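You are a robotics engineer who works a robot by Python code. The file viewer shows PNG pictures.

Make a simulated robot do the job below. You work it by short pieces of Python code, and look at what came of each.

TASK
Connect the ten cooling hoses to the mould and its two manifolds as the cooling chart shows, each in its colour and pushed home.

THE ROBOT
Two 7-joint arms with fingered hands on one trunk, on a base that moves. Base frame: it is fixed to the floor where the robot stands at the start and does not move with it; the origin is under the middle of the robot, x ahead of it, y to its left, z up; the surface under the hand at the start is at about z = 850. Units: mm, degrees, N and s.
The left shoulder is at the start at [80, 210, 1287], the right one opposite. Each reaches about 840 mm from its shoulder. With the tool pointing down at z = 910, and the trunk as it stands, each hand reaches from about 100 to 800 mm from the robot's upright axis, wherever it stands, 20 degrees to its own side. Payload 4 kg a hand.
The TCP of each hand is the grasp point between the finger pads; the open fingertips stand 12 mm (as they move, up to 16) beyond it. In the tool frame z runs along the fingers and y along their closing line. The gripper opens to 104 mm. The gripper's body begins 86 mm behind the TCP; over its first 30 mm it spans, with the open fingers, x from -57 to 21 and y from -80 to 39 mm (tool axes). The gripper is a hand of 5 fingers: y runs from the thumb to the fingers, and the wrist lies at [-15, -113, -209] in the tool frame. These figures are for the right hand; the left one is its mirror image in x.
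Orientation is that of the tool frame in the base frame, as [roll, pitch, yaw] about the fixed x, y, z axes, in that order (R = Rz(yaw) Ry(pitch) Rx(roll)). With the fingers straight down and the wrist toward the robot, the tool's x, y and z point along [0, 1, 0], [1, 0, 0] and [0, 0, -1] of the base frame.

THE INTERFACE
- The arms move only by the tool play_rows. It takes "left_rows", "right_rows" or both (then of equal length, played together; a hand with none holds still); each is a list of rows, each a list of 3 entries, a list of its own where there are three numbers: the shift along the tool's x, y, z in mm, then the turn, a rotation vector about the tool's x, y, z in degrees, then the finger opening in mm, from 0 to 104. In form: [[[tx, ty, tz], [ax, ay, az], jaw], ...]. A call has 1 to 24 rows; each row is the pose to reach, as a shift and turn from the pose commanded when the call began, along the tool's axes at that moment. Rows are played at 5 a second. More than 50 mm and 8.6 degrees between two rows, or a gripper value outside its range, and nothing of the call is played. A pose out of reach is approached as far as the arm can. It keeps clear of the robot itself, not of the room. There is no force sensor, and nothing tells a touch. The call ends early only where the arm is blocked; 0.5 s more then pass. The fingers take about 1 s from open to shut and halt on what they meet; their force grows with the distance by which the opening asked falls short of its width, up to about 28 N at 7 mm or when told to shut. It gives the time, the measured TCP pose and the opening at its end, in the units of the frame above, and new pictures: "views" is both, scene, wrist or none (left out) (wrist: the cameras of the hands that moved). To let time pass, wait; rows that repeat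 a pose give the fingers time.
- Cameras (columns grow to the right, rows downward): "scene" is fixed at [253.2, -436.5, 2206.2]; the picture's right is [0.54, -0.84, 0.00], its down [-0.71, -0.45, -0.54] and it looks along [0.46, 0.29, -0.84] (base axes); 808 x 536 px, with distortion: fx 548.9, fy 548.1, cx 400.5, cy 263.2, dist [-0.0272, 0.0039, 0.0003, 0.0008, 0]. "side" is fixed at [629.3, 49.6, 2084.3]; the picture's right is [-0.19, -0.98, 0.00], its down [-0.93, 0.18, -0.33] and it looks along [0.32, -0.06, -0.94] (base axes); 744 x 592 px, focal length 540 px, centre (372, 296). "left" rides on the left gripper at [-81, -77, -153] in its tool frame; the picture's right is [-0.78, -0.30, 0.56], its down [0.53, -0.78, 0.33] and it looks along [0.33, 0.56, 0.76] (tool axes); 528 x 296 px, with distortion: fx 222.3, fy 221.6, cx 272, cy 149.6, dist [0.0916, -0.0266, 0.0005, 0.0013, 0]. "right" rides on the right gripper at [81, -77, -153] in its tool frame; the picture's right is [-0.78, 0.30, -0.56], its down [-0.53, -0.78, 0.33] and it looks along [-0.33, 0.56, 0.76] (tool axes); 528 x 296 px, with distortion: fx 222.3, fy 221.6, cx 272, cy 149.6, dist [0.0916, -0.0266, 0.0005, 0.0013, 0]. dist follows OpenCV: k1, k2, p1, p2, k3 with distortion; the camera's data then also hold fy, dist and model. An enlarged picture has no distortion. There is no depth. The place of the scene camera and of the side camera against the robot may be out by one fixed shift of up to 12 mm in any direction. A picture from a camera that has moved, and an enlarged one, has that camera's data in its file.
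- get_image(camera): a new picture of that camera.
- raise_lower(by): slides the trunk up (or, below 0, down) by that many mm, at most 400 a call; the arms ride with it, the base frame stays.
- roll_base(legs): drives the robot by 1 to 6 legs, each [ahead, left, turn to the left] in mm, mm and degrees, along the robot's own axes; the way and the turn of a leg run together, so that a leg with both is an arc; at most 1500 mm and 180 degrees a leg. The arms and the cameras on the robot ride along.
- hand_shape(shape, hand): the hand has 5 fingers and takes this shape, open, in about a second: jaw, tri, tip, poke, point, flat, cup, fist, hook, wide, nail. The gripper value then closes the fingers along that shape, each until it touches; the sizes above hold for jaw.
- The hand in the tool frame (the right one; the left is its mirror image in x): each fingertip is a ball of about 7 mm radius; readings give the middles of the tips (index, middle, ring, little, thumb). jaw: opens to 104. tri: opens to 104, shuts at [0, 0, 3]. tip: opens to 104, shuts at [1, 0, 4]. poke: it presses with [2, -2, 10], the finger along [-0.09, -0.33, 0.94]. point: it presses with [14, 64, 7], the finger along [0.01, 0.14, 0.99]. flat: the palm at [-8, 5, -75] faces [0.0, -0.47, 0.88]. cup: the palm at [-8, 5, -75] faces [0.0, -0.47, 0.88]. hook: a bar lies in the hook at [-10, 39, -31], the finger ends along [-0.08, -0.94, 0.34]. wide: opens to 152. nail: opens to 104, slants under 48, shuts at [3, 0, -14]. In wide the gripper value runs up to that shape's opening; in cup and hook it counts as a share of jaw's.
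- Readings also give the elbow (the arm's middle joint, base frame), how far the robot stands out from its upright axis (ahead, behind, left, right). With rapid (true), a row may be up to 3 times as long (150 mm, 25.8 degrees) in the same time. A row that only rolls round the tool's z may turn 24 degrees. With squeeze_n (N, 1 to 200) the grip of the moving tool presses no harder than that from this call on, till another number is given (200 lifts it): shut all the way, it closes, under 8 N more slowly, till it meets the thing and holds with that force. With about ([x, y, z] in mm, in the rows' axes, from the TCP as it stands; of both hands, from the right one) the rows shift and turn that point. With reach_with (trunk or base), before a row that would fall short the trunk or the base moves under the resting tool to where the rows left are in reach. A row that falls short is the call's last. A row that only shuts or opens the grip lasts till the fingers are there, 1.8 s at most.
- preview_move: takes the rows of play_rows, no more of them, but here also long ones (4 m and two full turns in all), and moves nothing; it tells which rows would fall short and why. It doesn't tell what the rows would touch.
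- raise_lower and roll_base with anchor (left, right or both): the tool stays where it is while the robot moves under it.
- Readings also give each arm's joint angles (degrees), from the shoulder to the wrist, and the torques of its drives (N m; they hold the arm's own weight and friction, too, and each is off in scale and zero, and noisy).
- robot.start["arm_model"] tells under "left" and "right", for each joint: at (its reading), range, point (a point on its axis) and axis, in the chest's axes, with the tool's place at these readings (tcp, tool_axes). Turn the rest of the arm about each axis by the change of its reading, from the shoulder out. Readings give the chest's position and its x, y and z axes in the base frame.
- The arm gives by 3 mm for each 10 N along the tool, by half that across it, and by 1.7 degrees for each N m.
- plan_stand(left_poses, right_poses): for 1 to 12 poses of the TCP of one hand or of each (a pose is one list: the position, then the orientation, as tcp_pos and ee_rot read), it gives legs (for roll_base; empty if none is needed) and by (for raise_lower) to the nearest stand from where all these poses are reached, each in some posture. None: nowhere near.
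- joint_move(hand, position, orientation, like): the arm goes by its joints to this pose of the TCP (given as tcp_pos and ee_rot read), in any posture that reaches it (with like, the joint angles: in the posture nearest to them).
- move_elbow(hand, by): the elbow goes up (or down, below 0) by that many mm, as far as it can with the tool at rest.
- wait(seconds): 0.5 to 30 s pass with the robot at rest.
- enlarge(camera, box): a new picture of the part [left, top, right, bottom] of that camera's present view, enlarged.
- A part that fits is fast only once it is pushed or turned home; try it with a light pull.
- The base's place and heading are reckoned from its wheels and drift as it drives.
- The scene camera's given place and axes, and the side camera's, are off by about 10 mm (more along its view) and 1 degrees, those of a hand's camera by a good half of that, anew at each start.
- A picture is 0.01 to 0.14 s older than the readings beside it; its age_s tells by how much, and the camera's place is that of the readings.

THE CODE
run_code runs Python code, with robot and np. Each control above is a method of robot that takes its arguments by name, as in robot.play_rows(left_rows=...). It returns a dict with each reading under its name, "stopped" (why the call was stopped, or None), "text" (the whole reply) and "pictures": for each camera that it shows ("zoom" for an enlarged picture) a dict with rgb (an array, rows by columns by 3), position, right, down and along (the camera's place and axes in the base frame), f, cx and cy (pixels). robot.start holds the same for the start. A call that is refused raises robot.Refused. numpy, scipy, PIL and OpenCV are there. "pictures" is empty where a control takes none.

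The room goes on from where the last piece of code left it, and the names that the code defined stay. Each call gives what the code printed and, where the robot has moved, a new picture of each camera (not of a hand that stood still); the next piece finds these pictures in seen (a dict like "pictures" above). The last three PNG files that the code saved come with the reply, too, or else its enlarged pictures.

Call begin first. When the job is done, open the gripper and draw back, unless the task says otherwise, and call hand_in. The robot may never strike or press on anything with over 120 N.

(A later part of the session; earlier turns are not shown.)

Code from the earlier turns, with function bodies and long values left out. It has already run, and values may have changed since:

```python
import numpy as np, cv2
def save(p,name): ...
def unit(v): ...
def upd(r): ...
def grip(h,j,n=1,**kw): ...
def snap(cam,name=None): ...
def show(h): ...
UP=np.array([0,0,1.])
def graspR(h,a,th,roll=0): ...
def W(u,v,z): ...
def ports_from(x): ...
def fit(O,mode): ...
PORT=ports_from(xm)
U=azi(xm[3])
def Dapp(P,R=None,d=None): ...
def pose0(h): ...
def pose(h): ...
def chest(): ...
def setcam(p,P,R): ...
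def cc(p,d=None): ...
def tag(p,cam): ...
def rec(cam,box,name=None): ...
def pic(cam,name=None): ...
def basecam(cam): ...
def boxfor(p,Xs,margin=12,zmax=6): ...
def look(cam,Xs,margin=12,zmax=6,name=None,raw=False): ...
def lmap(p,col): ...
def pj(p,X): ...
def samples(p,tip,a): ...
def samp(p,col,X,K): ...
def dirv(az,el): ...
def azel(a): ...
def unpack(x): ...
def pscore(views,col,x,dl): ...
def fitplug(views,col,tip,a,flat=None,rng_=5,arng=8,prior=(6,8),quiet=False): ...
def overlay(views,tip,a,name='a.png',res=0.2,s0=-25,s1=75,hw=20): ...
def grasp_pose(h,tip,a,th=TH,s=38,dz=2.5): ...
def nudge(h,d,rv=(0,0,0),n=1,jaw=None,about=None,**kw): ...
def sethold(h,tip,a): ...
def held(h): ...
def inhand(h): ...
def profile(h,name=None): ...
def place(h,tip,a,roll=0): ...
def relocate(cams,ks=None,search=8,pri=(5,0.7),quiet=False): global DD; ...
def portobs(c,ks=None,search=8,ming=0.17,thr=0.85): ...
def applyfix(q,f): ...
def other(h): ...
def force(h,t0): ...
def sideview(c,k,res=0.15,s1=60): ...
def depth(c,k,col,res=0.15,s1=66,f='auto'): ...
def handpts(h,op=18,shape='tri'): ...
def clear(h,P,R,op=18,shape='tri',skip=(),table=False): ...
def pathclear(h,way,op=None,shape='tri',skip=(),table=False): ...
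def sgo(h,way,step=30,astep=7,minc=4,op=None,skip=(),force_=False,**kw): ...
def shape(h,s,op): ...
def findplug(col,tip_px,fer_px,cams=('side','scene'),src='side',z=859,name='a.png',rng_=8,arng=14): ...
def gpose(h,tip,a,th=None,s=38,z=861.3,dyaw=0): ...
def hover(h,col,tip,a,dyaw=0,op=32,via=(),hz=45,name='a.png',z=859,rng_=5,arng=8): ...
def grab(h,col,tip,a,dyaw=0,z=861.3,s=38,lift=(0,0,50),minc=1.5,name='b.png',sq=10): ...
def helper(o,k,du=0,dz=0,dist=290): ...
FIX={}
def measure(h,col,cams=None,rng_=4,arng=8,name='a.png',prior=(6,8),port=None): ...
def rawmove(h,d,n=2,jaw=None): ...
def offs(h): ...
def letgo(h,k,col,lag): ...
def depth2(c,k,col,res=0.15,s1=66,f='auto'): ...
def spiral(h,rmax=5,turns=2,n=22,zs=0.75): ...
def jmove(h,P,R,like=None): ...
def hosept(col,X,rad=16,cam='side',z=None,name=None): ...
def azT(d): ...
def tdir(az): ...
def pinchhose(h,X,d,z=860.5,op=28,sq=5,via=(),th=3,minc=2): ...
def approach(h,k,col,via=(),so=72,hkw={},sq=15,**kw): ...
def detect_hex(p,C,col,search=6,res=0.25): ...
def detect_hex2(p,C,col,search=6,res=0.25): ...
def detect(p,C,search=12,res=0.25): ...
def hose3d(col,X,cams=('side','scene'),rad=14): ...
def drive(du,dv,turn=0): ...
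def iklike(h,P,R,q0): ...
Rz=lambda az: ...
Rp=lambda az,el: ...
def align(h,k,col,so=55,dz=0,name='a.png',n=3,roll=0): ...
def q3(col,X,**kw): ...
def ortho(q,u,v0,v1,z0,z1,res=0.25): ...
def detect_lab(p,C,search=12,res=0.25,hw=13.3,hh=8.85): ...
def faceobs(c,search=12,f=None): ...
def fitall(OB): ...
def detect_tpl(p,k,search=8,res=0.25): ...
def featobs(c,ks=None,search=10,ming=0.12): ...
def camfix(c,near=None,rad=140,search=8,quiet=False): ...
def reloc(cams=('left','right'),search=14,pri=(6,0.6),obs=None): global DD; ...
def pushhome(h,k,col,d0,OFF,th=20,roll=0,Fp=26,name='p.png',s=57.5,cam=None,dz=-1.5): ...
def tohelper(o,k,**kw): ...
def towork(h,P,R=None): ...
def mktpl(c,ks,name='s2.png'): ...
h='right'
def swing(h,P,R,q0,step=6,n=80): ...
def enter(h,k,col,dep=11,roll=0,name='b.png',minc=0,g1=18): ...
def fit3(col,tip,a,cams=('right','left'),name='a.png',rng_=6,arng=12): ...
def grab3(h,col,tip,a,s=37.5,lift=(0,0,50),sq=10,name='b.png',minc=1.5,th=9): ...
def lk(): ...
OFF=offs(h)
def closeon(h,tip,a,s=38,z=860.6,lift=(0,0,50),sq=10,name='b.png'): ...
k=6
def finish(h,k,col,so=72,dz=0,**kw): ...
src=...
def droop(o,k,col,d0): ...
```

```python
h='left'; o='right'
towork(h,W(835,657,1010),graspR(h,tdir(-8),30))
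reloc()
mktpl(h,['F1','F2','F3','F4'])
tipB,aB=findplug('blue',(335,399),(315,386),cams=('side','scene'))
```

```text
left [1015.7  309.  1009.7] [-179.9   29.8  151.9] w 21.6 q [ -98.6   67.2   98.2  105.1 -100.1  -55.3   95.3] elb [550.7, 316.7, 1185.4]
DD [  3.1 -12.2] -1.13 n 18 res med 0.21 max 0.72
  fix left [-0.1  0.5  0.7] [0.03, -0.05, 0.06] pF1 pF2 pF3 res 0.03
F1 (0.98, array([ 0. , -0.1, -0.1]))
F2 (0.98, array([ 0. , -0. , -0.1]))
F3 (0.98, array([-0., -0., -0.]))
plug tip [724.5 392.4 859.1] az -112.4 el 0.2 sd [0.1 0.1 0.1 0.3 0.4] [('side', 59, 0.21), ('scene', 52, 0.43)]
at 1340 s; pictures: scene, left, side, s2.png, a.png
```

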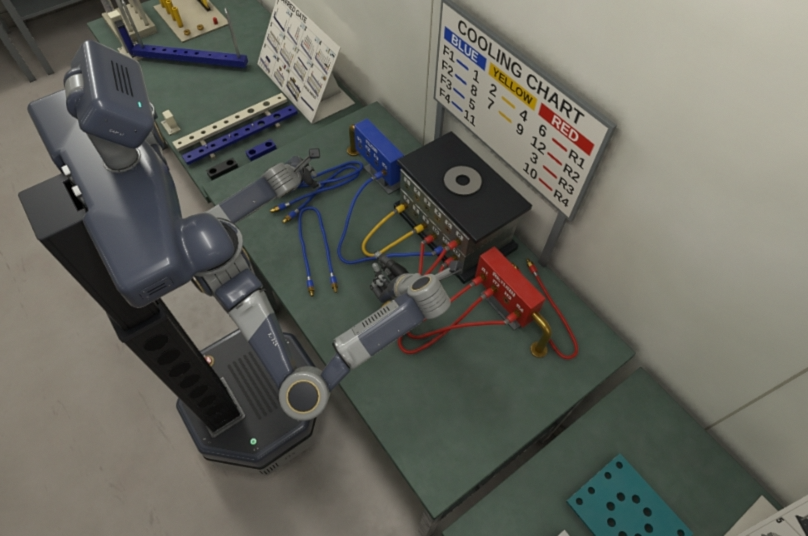

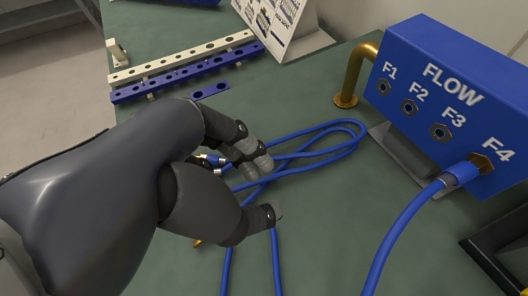

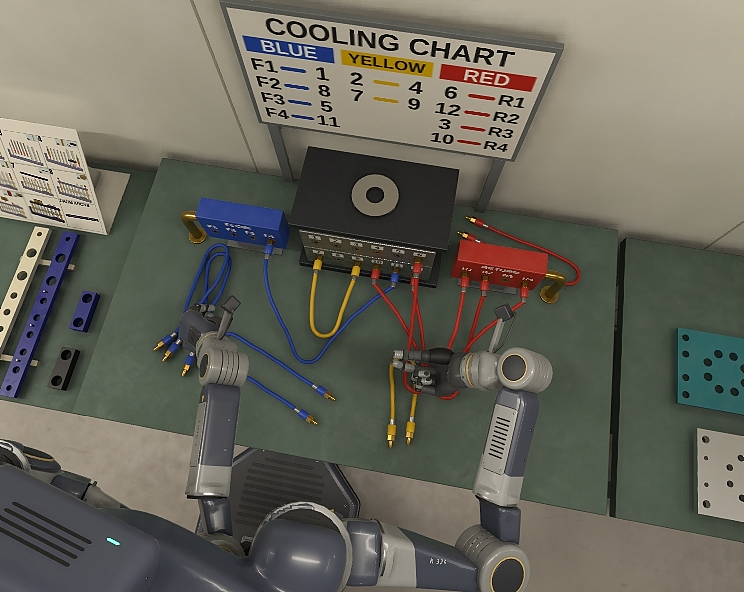

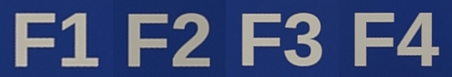

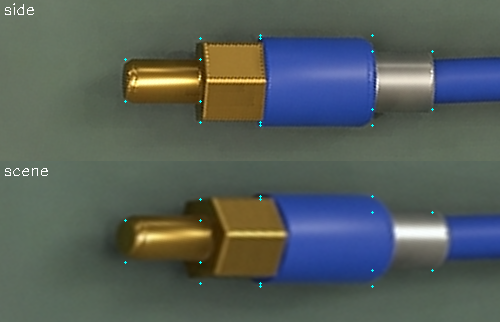

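```python
sgo(o,[(W(790,170,1115),None)])
tipB,aB=hover(h,'blue',tipB,aB,op=30,via=[(W(790,540,990),Rz(-70))])
ok=grab(h,'blue',tipB,aB,z=860.6,lift=(5,0,55)); print(ok)
if ok:
    sgo(h,[(W(820,440,970),Rz(-90)),(W(895,490,1010),Rz(-60))],step=14,astep=6); show(h)
```

```text
plug tip [724.  390.9 859. ] az -112.8 el 0.0 sd [0.1 0.1 0.1 0.3 0.3] [('left', 54, 0.12)]
  at [739.6 423.  863.1] err [-0.6  3.4 -2.5]
  width 14.4 13.3 [[-9.1, 13.2, 4.1], [9.4, 15.0, 3.0], [1.0, -14.1, 2.6]]
True
left [1011.4  133.  1010.9] [-179.7    9.1  100.1] w 12.8 q [-68.4  44.2  39.1  81.6 -53.8 -86.4  53.2] elb [696.5, 353.4, 1069.3]
at 1356 s; pictures: scene, right, left, side, a.png, b.png
```

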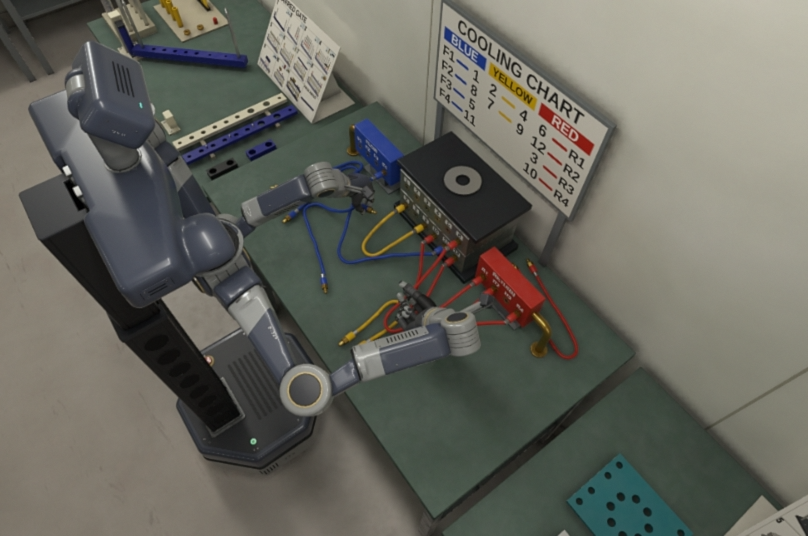

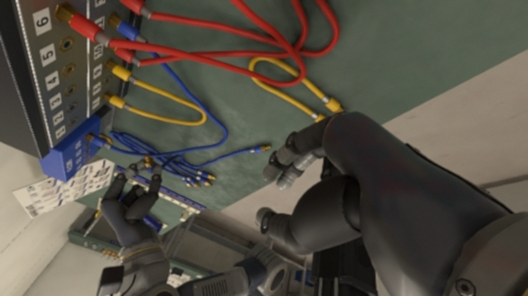

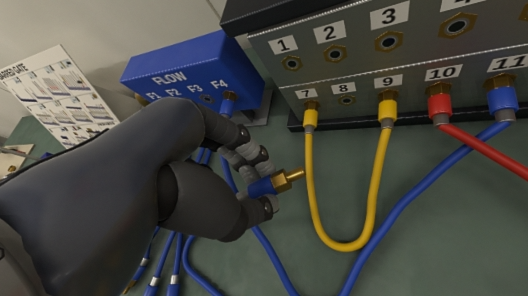

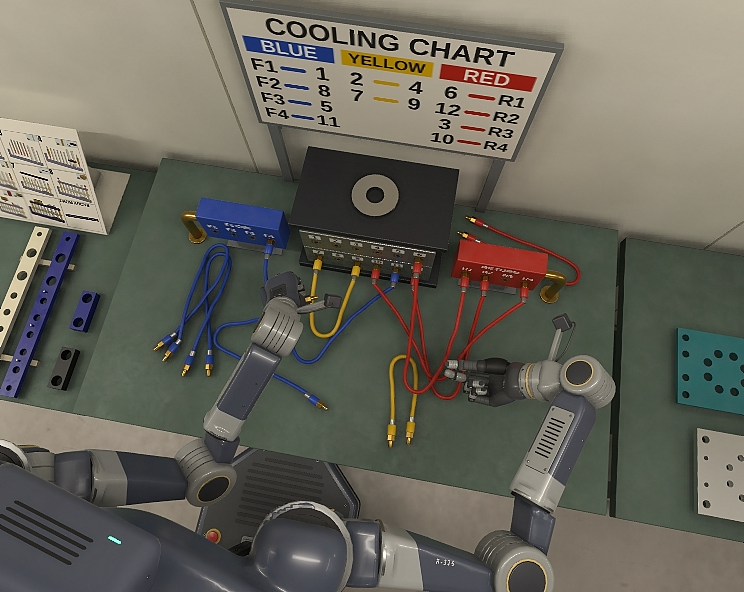

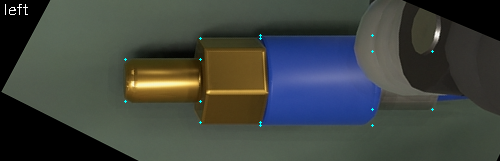

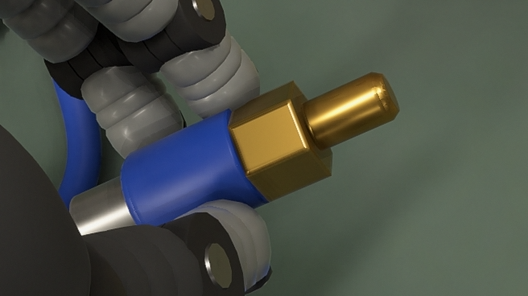

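```python
k='F2'
sgo(h,[(W(895,530,1040),Rz(-25)),(W(890,590,1040),Rz(0))],step=14,astep=6); show(h)
measure(h,'blue',cams=('left',))
```

```text
left [1044.1  227.6 1038.6] [-179.9    9.2  159.6] w 12.8 q [ -63.5   59.7   50.5   68.4  -84.3 -106.2   94.8] elb [715.4, 297.9, 1135.7]
plug tip [ 927.   589.1 1032. ] az -5.2 el 2.2 sd [0.2 0.7 1.2 1.7 3.9] [('left', 42, 0.1)]
   sleeve mid in tool [2.7 2.  7.7] tilt 7.0 yaw -4.9 w 12.8
at 1359 s; pictures: scene, left, side, a.png
```

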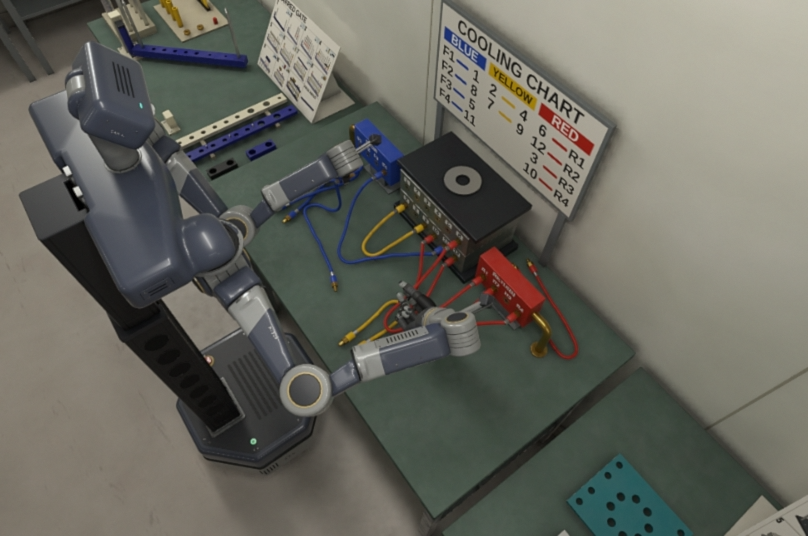

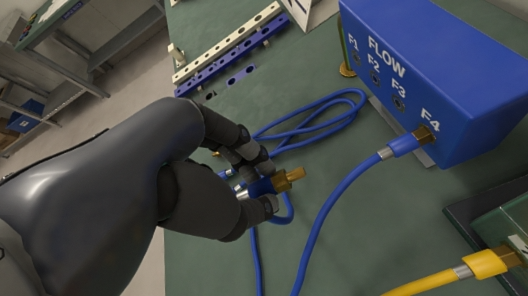

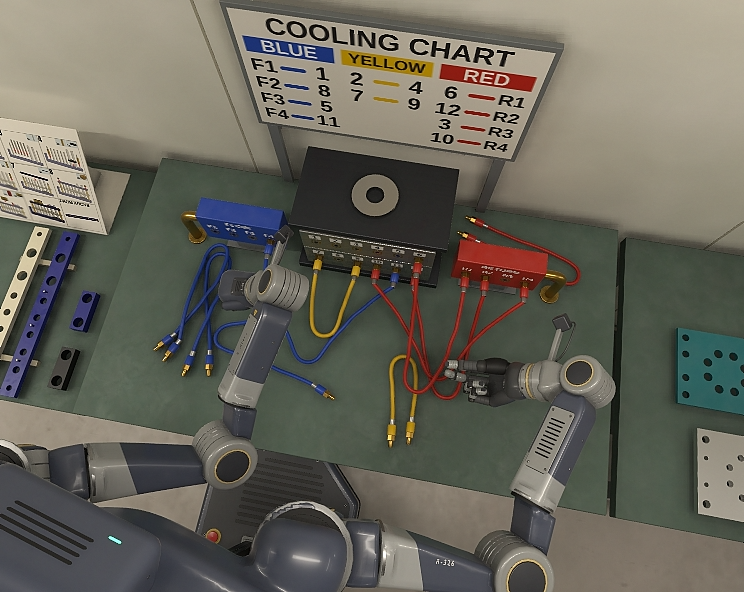

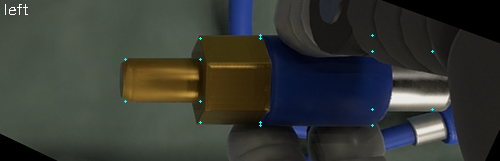

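```python
sgo(h,[(W(850,620,1030),Rz(0))],step=14,astep=6)
drive(63,35)
sgo(h,[place(h,PORT[k]-U*88+UP*10,U)],step=12,astep=5); show(h)
tohelper(o,k,dz=40,dist=300)
reloc(); FIX.clear(); grip(h,0,2,squeeze_n=14)
measure(h,'blue',port=k,arng=10)
print(align(h,k,'blue',so=76))
```

```text
base [449.6 592.    0. ] -20.3
left [1103.   310.1  978.1] [179.8   6.9 164.5] w 12.8 q [ -69.7   51.5   64.2   79.7  -84.7 -100.1   93.6] elb [759.8, 332.9, 1102.5]
DD [  3.5 -12. ] -1.34 n 20 res med 0.37 max 0.91
  fix left [0.8 0.5 0.1] [0.01, 0.07, 0.07] pF1 lF1 pF2 lF2 pF3 lF3 res 0.09
  fix right [ 1.1 -0.6 -0.6] [-0.08, 0.13, 0.15] pF1 lF1 pF2 lF2 lF3 lF4 res 0.29
plug tip [952.  689.2 970.5] az 2.1 el -5.7 sd [0.1 0.1 0.2 0.4 0.4] [('left', 42, 0.08), ('right', 36, 0.15)]
   sleeve mid in tool [2.2 0.3 3.7] tilt 12.6 yaw -2.4 w 13.1
   tip-port [-87.5   0.8  11.1]
  fix left [-0.2 -0.4  0.8] [0.03, 0.07, 0.08] pF1 lF1 pF2 lF2 pF3 lF3 res 0.09
  fix right [ 1.1 -1.  -0.5] [-0.02, 0.11, 0.26] pF1 lF1 pF2 lF2 lF3 lF4 res 0.35
plug tip [963.2 688.8 958.7] az 0.0 el 0.1 sd [0.  0.1 0.2 0.4 0.5] [('left', 41, 0.1), ('right', 36, 0.18)]
   sleeve mid in tool [ 2.8 -0.2  4.2] tilt 12.4 yaw -2.4 w 13.1
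   tip-port [-76.3   0.4  -0.7]
True
at 1368 s; pictures: scene, right, left, side, a.png
```

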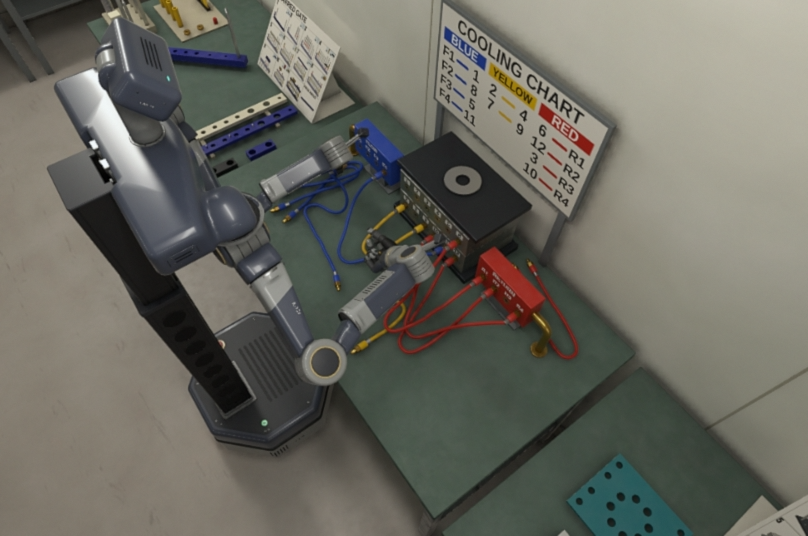

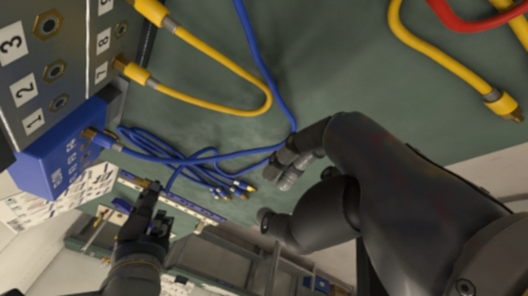

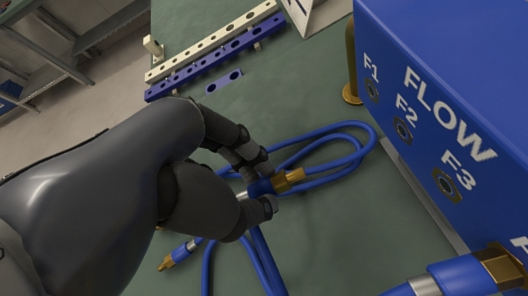

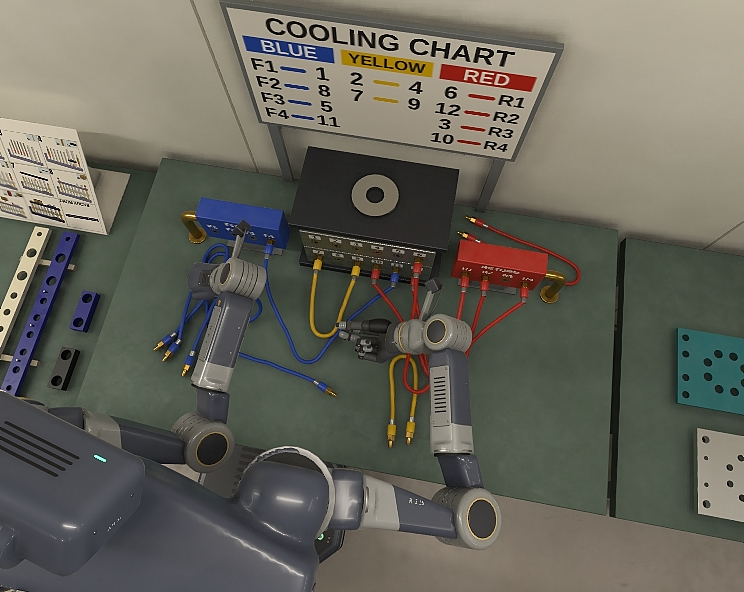

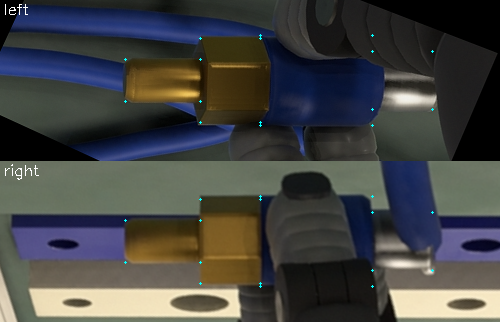

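```python
d,lag=enter(h,k,'blue'); print(d,lag)
```

```text
clear (9.7, 'F')
plug tip [1022.1  689.4  959. ] az 0.3 el 0.5 sd [0.1 0.1 0.1 0.3 0.4] [('left', 36, 0.06), ('right', 27, 0.12)]
  at gap: err [ 0.6  0.9 -0.4] read-pred [0.8 1.  1. ] nf 6
  gap 3.4 dz -0.9
  tap 0 depth 1.3 [ 5. -1.  1.]
  tap -1.6 depth 1.6 [ 5.6 -1.3  0.4]
  tap 1.6 depth 4.1 [ 0.5 -0.8  0.6]
  enter [(10.4, 8.3, 4, 0, 0), (13.4, 9.8, 7, -1, 0), (15.4, 12.5, 6, -1, 0), (17.4, 14.1, 9, -2, 2), (19.4, 16.2, 11, -2, 1)] depth 10.6
10.59999999999988 3.160380203319871
at 1381 s; pictures: scene, left, side, b.png
```

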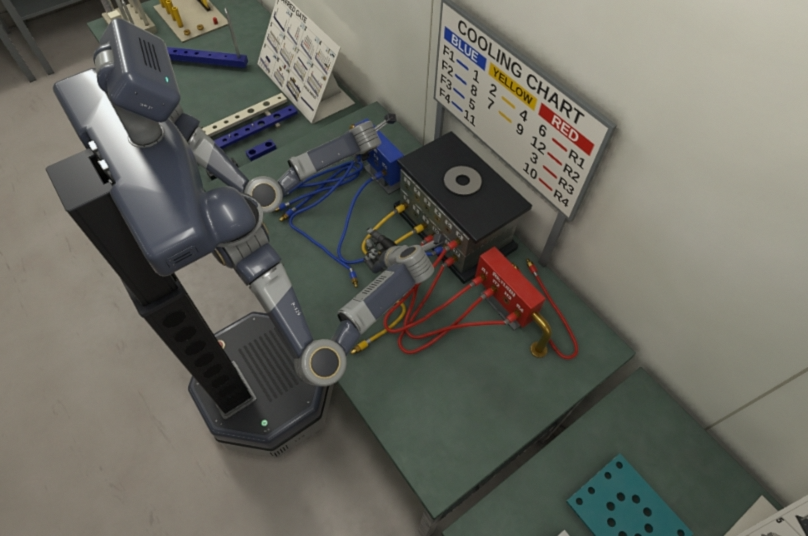

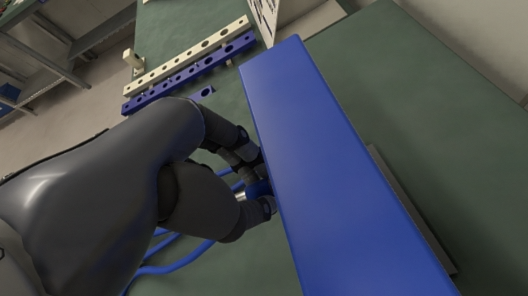

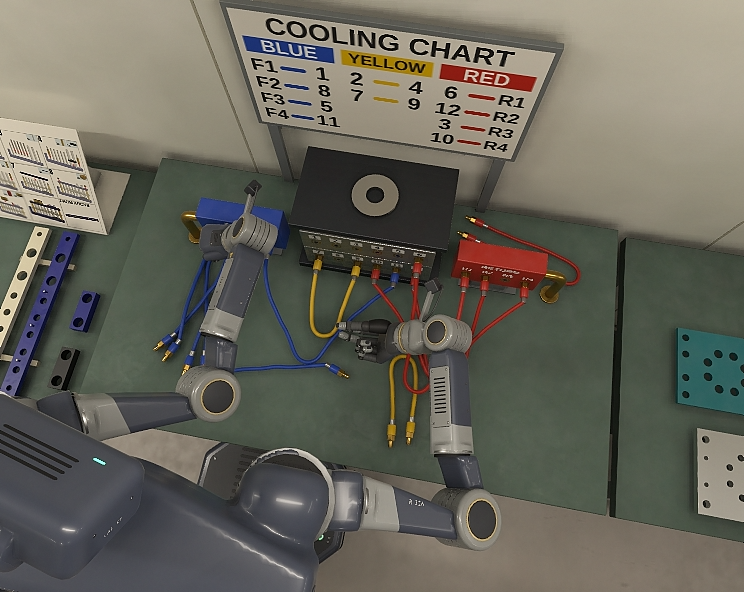

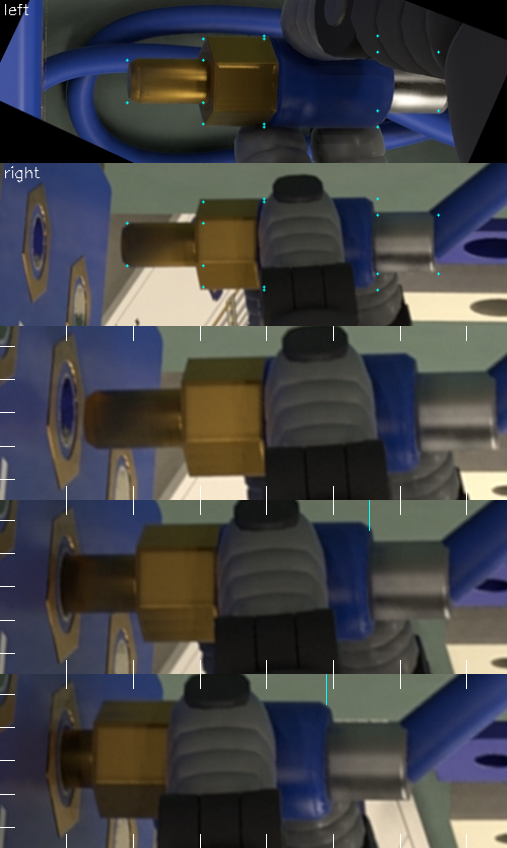

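```python
OFF=offs(h); d=letgo(h,k,'blue',lag)
if d>6: pushhome(h,k,'blue',d,OFF)
sgo(h,[(W(880,700,1080),None)]); shape(h,'tri',24)
sgo(h,[(W(830,780,1100),Rz(-40))])
rec('side',[170,230,400,413],'s1.png')
```

```text
released depth 10.9
  droop -0.2
  pinch err [0.3 0.7 0.3] w 3.5 [[-1.6, 9.9, 4.3], [-0.7, -10.4, 2.9]] [1.4 0.1 0.8]
     ('push', [16.2, 0.0, -1.2], [6.1, 1.0, -2.8], [27.0, -2.0, 4.0], 9.8)
     ('wig', 10.0, [17.0, -1.0, 15.0])
     ('push', [24.5, 0.0, -6.0], [15.9, 1.0, -10.6], [21.0, -1.0, 13.0], 11.5)
   [[-2.5, 3.8, 2.9], [8.9, -2.9, 0.3]]
  DEPTH F2 11.5 11.1
at 1412 s; pictures: scene, left, side, p.png, s1.png
```

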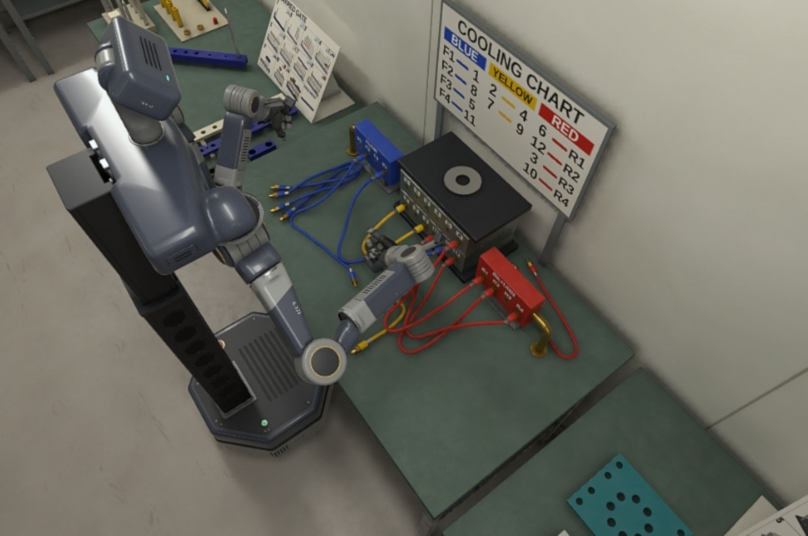

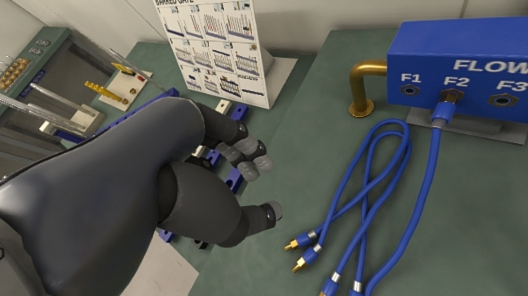

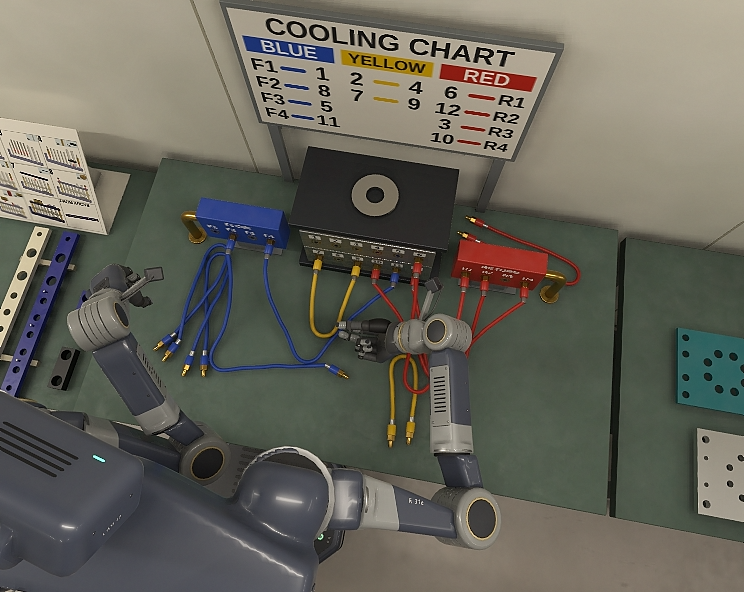

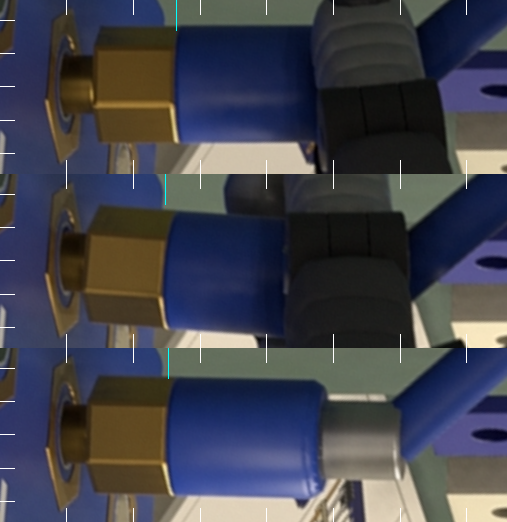

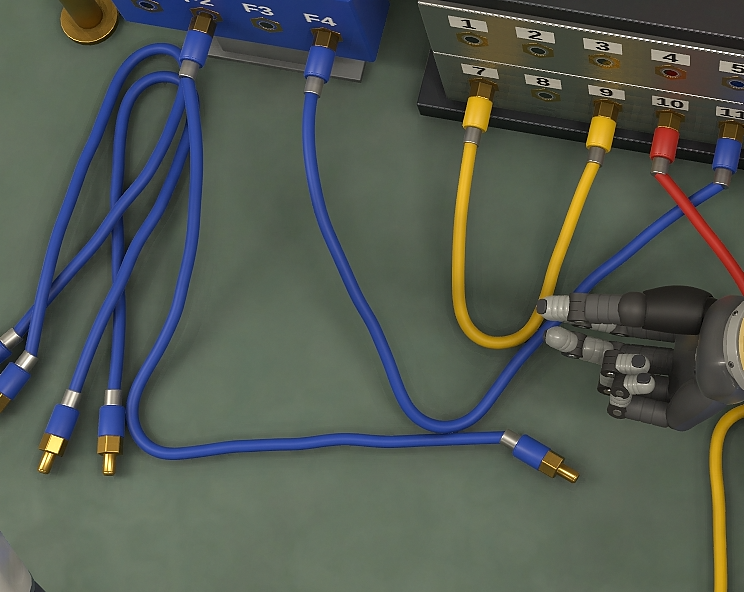

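```python
src=open('lib9.py').read()
src=src.replace("np.clip(tot[2]+cz,-6,6)","np.clip(tot[2]+cz,-0.5,0.5)").replace("if (F[0]>=Fp-1 and abs(cz)<0.5) or","if F[0]>=Fp-1 or").replace("spiral(h,rmax=4.5+rnd*0.7)","spiral(h,rmax=4.5+rnd*0.7,zs=0.4)").replace("P=PORT[k]+U*(d0-s)-OFF-R[:,2]*3.0+UP*(dz+dr)","P=PORT[k]+U*(d0-s)-OFF-R[:,2]*3.0+UP*(dz+dr+(0.9 if h=='left' else 0))")
open('lib9.py','w').write(src); exec(src)
sgo(h,[(W(900,690,1060),graspR(h,U,20))])
pushhome(h,k,'blue',11.4,OFF)
```

```text
droop 0.9
  pinch err [-2.5  1.3  0.5] w 3.8 [[-0.6, 9.4, 4.5], [0.4, -11.0, 2.7]] [ 2.1 -2.1  0.3]
     ('push', [16.7, 0.1, -0.5], [4.5, 0.4, 0.5], [27.0, -3.0, 4.0], 15.4)
   [[-0.9, 10.3, 5.4], [1.9, -8.2, 3.1]]
  DEPTH F2 16.1 15.7
at 1429 s; pictures: scene, left, side, p.png
```

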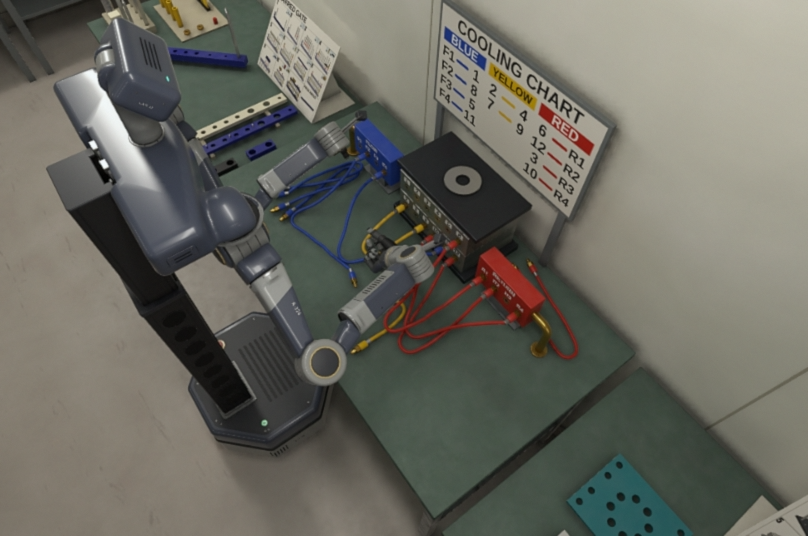

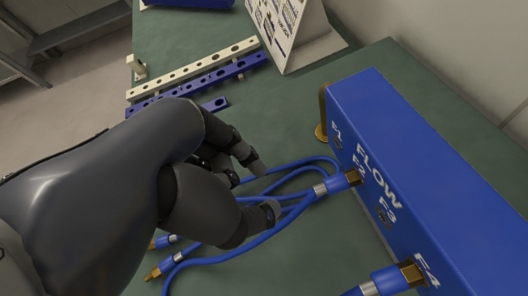

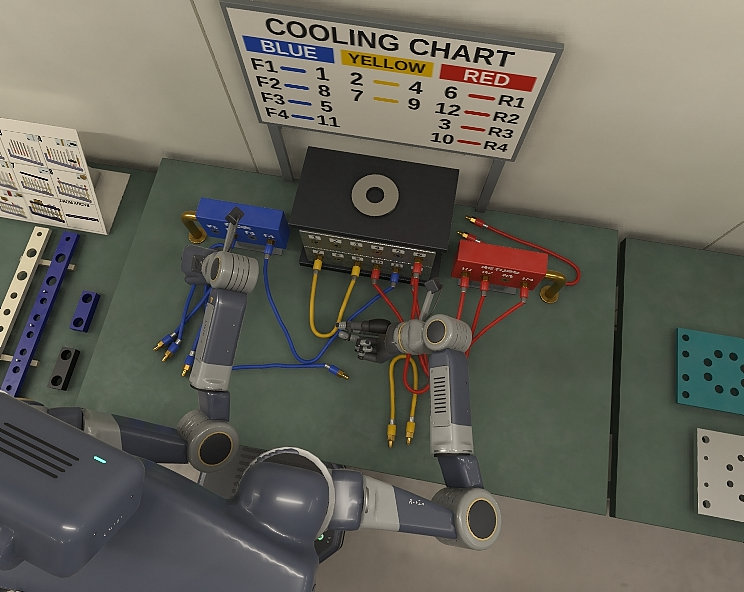

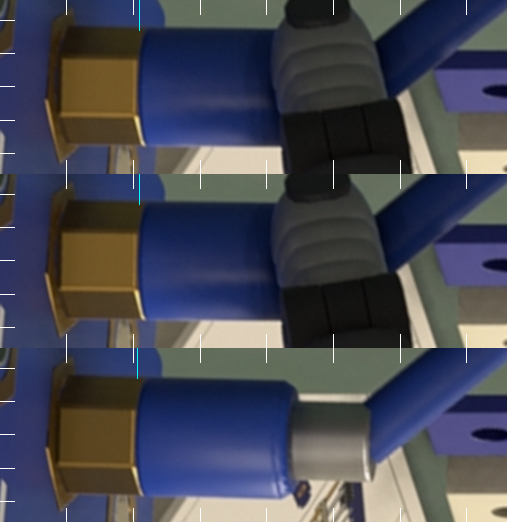

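```python
sgo(h,[(W(880,700,1080),None)]); shape(h,'tri',30)
sgo(h,[(W(830,700,1060),Rz(-40))])
sgo(o,[(W(830,300,1130),None)])
drive(-50,-180)
k=8
tipB,aB=findplug('blue',(348,378),(327,366),cams=('side','scene'))
reloc()
tipB,aB=hover(h,'blue',tipB,aB,op=28,via=[(W(790,480,1000),Rz(-80))]); show(h)
```

```text
base [394.6 419.1   0. ] -20.1
plug tip [778.2 373.3 859. ] az -109.6 el 0.1 sd [0.1 0.1 0.  0.3 0.3] [('side', 59, 0.2), ('scene', 54, 0.45)]
DD [  4.5 -12. ] -1.51 n 31 res med 0.20 max 0.87
plug tip [778.4 374.3 859. ] az -110.3 el 0.0 sd [0.1 0.1 0.1 0.3 0.3] [('left', 52, 0.11)]
left [886.1  93.7 908.5] [179.9   9.1  50.5] w 27.2 q [-96.5  -1.2  64.4 108.8   0.3 -70.2  16.1] elb [654.1, 433.8, 1000.3]
at 1442 s; pictures: scene, right, left, side, a.png
```

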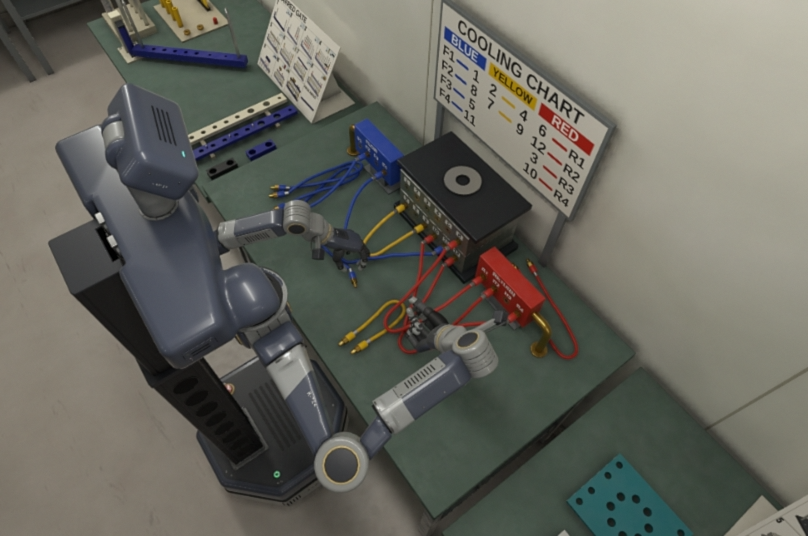

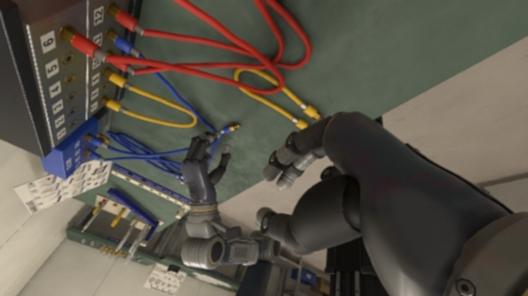

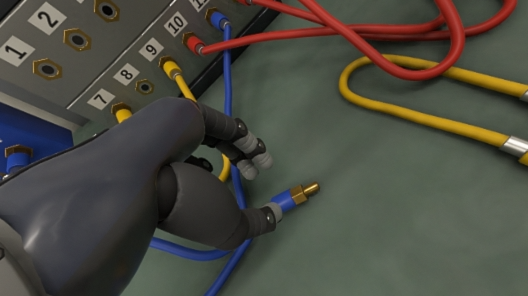

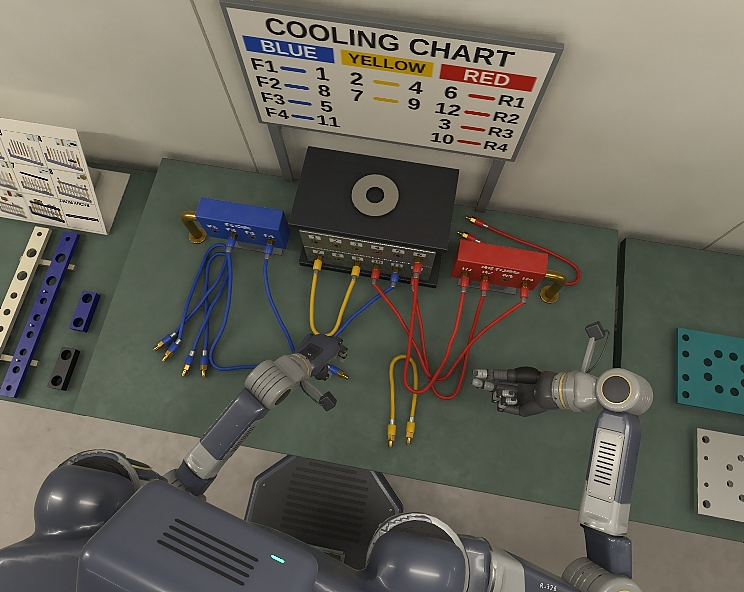

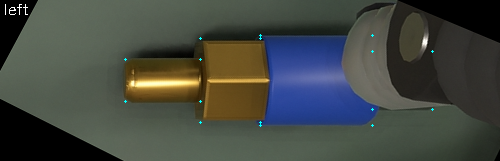

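```python
ok=grab(h,'blue',tipB,aB,z=860.6,lift=(-5,0,55)); print(ok)
if ok:
    sgo(h,[(W(790,350,980),Rz(-90))],step=14,astep=6); show(h)
    sgo(h,[(W(830,390,1000),Rz(-50)),(W(850,440,990),Rz(-5))],step=14,astep=6); show(h)
    drive(52,-10)
    sgo(o,[helper(o,k,dz=110,dist=280)])
    reloc(); FIX.clear(); grip(h,0,2,squeeze_n=14)
    sgo(h,[place(h,PORT[k]-U*82+UP*35,U)],step=12,astep=5)
    measure(h,'blue',port=k,arng=10)
```

```text
at [793.1 411.3 862.4] err [-1.4 -0.9 -1.8]
  width 13.7 12.6 [[-9.2, 10.6, 4.0], [9.3, 11.7, 2.7], [0.7, -17.3, 3.7]]
True
left [862.5  40.7 981.2] [-179.8    8.8   69.7] w 12.2 q [-90.5  21.5  49.6 108.4 -31.7 -85.3  32.5] elb [618.1, 326.2, 1014.8]
left [951.9 102.9 988.8] [-179.9    9.1  155.7] w 12.0 q [ -75.5   49.3   55.4   78.6  -79.8 -104.4   95.8] elb [629.7, 195.6, 1088.1]
base [452.6 411.2   0. ] -20.4
DD [  5.2 -13.1] -1.3 n 27 res med 0.14 max 0.48
  fix left [-0.3 -0.2  0.1] [0.0, -0.11, -0.12] p1 p2 p3 l7 p8 l8 l9 res 0.07
  fix right [-1.3  1.2 -1.2] [-0.06, 0.06, -0.07] p1 l1 p2 l2 p3 l3 p4 l4 l7 p8 l8 l9 res 0.14
plug tip [958.1 440.5 947.8] az -3.5 el -0.6 sd [0.1 0.2 0.2 0.5 0.6] [('left', 51, 0.12), ('right', 34, 0.04)]
   sleeve mid in tool [-1.1 -2.6  4.9] tilt 9.4 yaw -3.7 w 12.3
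   tip-port [-81.4  -4.9  33.4]
at 1457 s; pictures: scene, right, left, side, b.png, a.png
```

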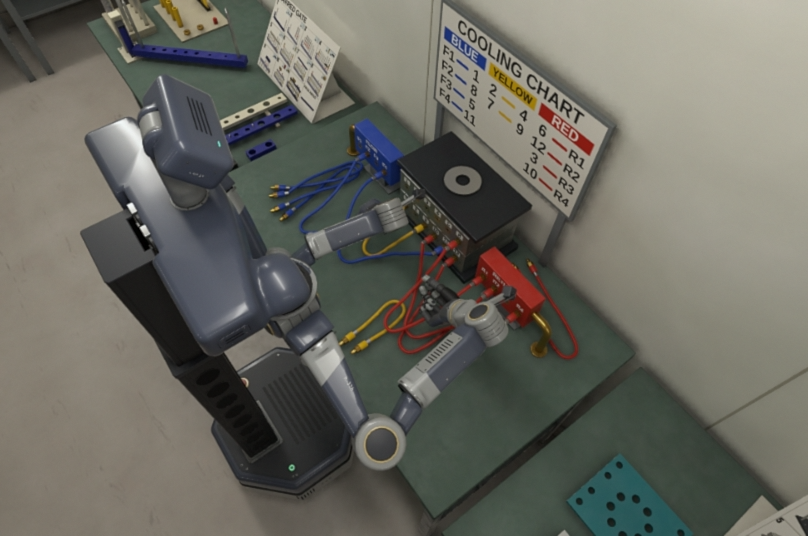

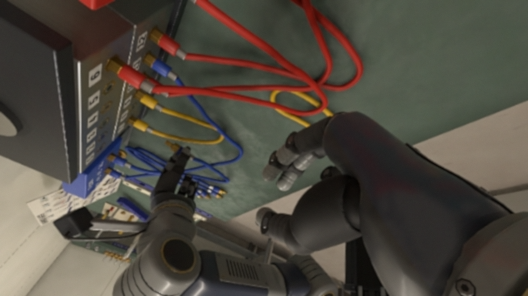

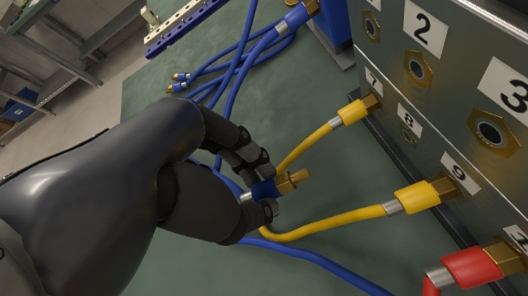

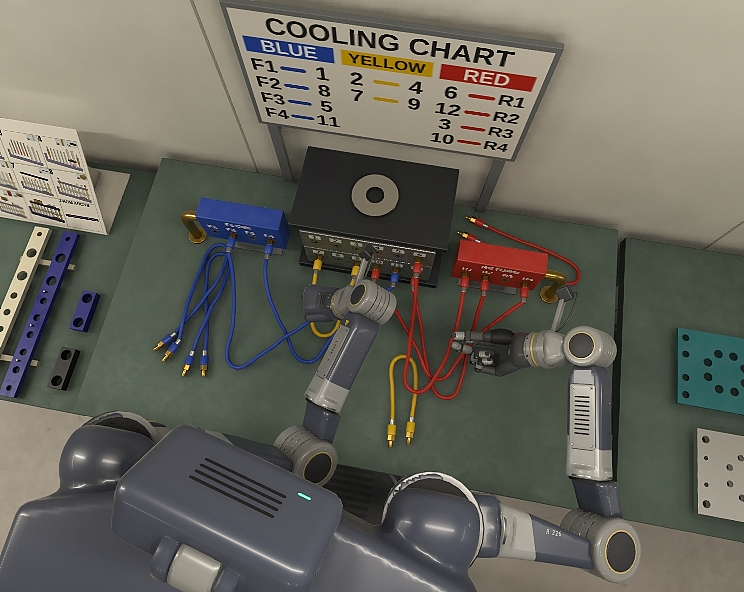

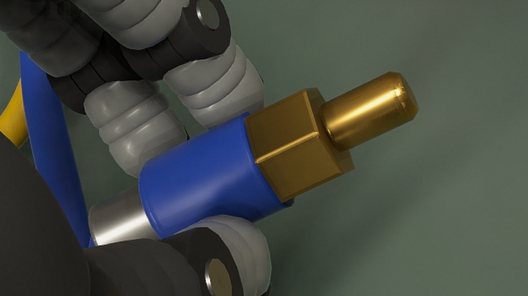

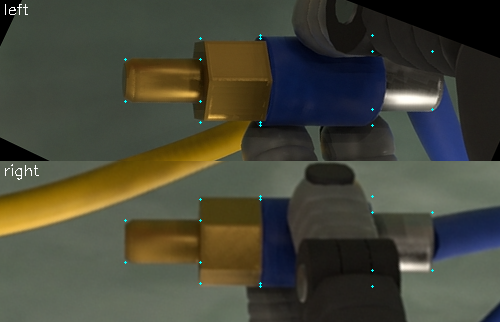

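```python
finish(h,k,'blue',so=74,dz=22)
```

```text
fix left [-1.   0.3  0.2] [0.03, -0.12, -0.13] p1 p2 p3 l7 p8 l8 l9 res 0.08
  fix right [-1.2  1.2 -1.2] [-0.06, 0.07, -0.08] p1 l1 p2 l2 p3 l3 p4 l4 l7 p8 l8 l9 res 0.13
plug tip [966.3 444.6 936.3] az -0.7 el 1.0 sd [0.1 0.2 0.3 0.6 0.9] [('left', 51, 0.17), ('right', 14, 0.04)]
   sleeve mid in tool [-0.7 -1.7  5.4] tilt 8.4 yaw -4.3 w 12.3
   tip-port [-73.2  -0.9  21.9]
  clear (2.8, 7)
plug tip [1020.7  445.7  914.3] az -0.2 el 0.9 sd [0.1 0.1 0.3 0.5 0.7] [('left', 41, 0.18), ('right', 31, 0.07)]
  at gap: err [-0.8  0.3 -0.1] read-pred [-2.3  0.   1. ] nf 11
  gap 2.0 dz -0.1
  tap 0 depth 2.5 [ 5.1 -1.2  0.5]
  enter [(9.0, 4.0, 9, -2, 1), (12.0, 11.8, 4, -1, -1), (14.0, 11.3, 6, -2, 1), (16.0, 12.4, 5, 0, 1), (18.0, 13.4, 7, -1, 1)] depth 9.8
  released depth 9.7
  droop -2.0
  pinch err [ 0.1  0.9 -0.3] w 6.8 [[-3.9, 10.3, 3.7], [-0.8, -11.5, 2.2]] [ 3.8 -1.  -0.2]
     ('push', [19.9, 0.2, -0.5], [9.0, 1.3, 0.1], [26.0, -3.0, 4.0], 15.2)
   [[-1.2, 10.0, 5.4], [1.5, -7.6, 2.6]]
  DEPTH 8 16.0 15.5
at 1487 s; pictures: scene, left, side, a.png, b.png, p.png
```

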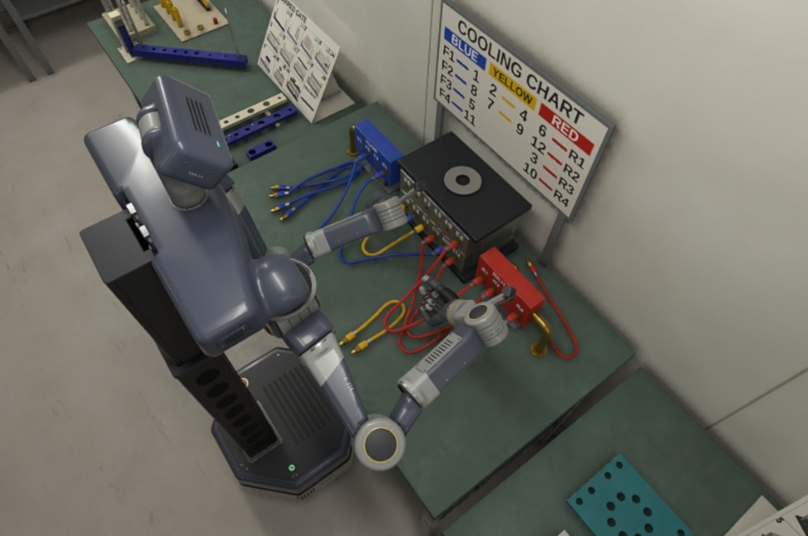

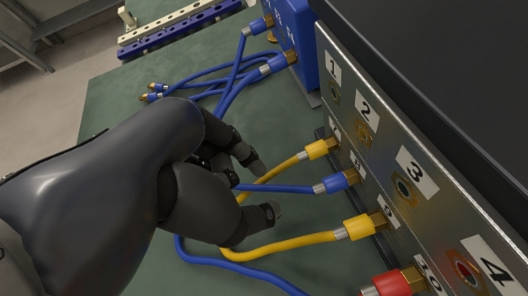

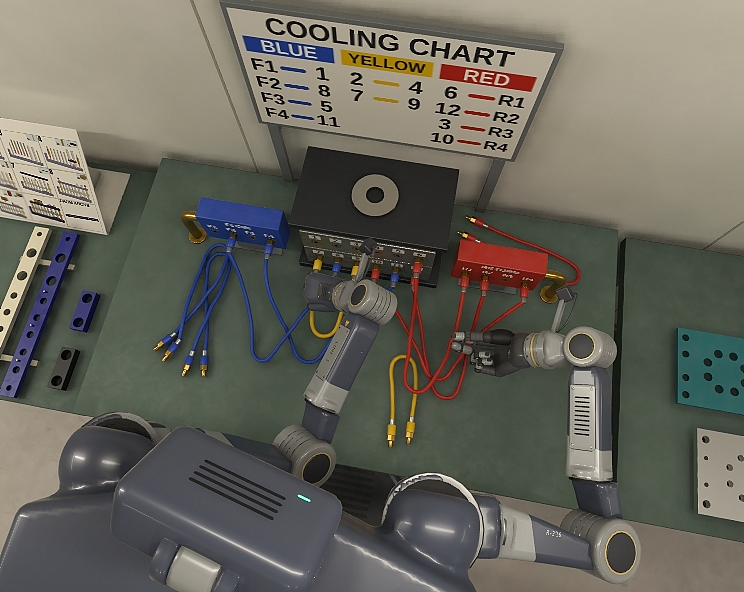

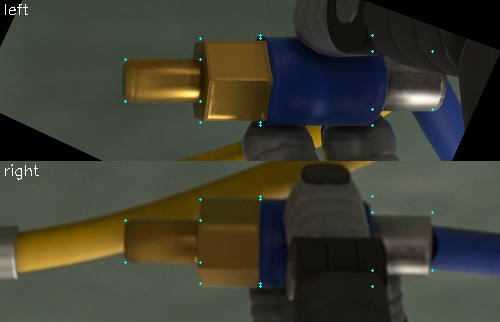

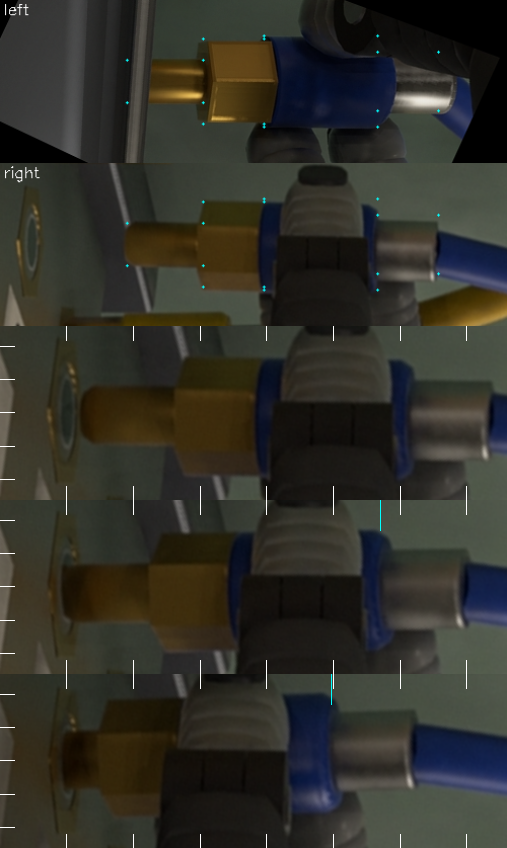

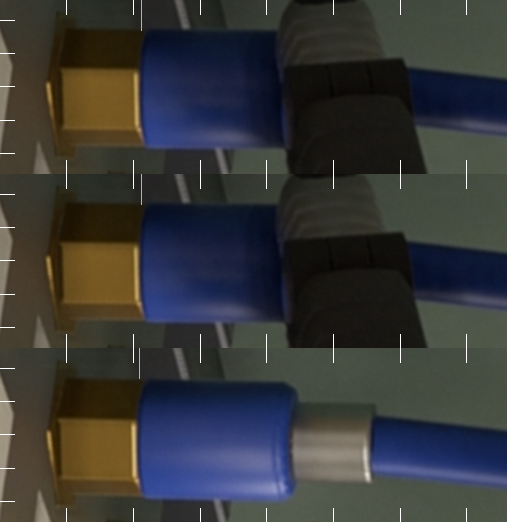

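```python
src=open('lib10.py').read().replace("if d>=2.3: inn=True; break","if d>=3.2 or (d>=2.3 and F[0]<3.8): inn=True; break"); open('lib10.py','w').write(src); exec(src)
sgo(h,[(W(890,450,1060),None)]); shape(h,'tri',28)
sgo(h,[(W(800,560,1080),Rz(-70))])
sgo(o,[(W(830,120,1130),None)])
drive(-80,170)
rec('side',[130,225,290,352],'s1.png'); rec('side',[135,305,235,385],'s2.png')
```

```text
base [369.  577.8   0. ] -20.3
at 1498 s; pictures: scene, right, left, side, s1.png, s2.png
```

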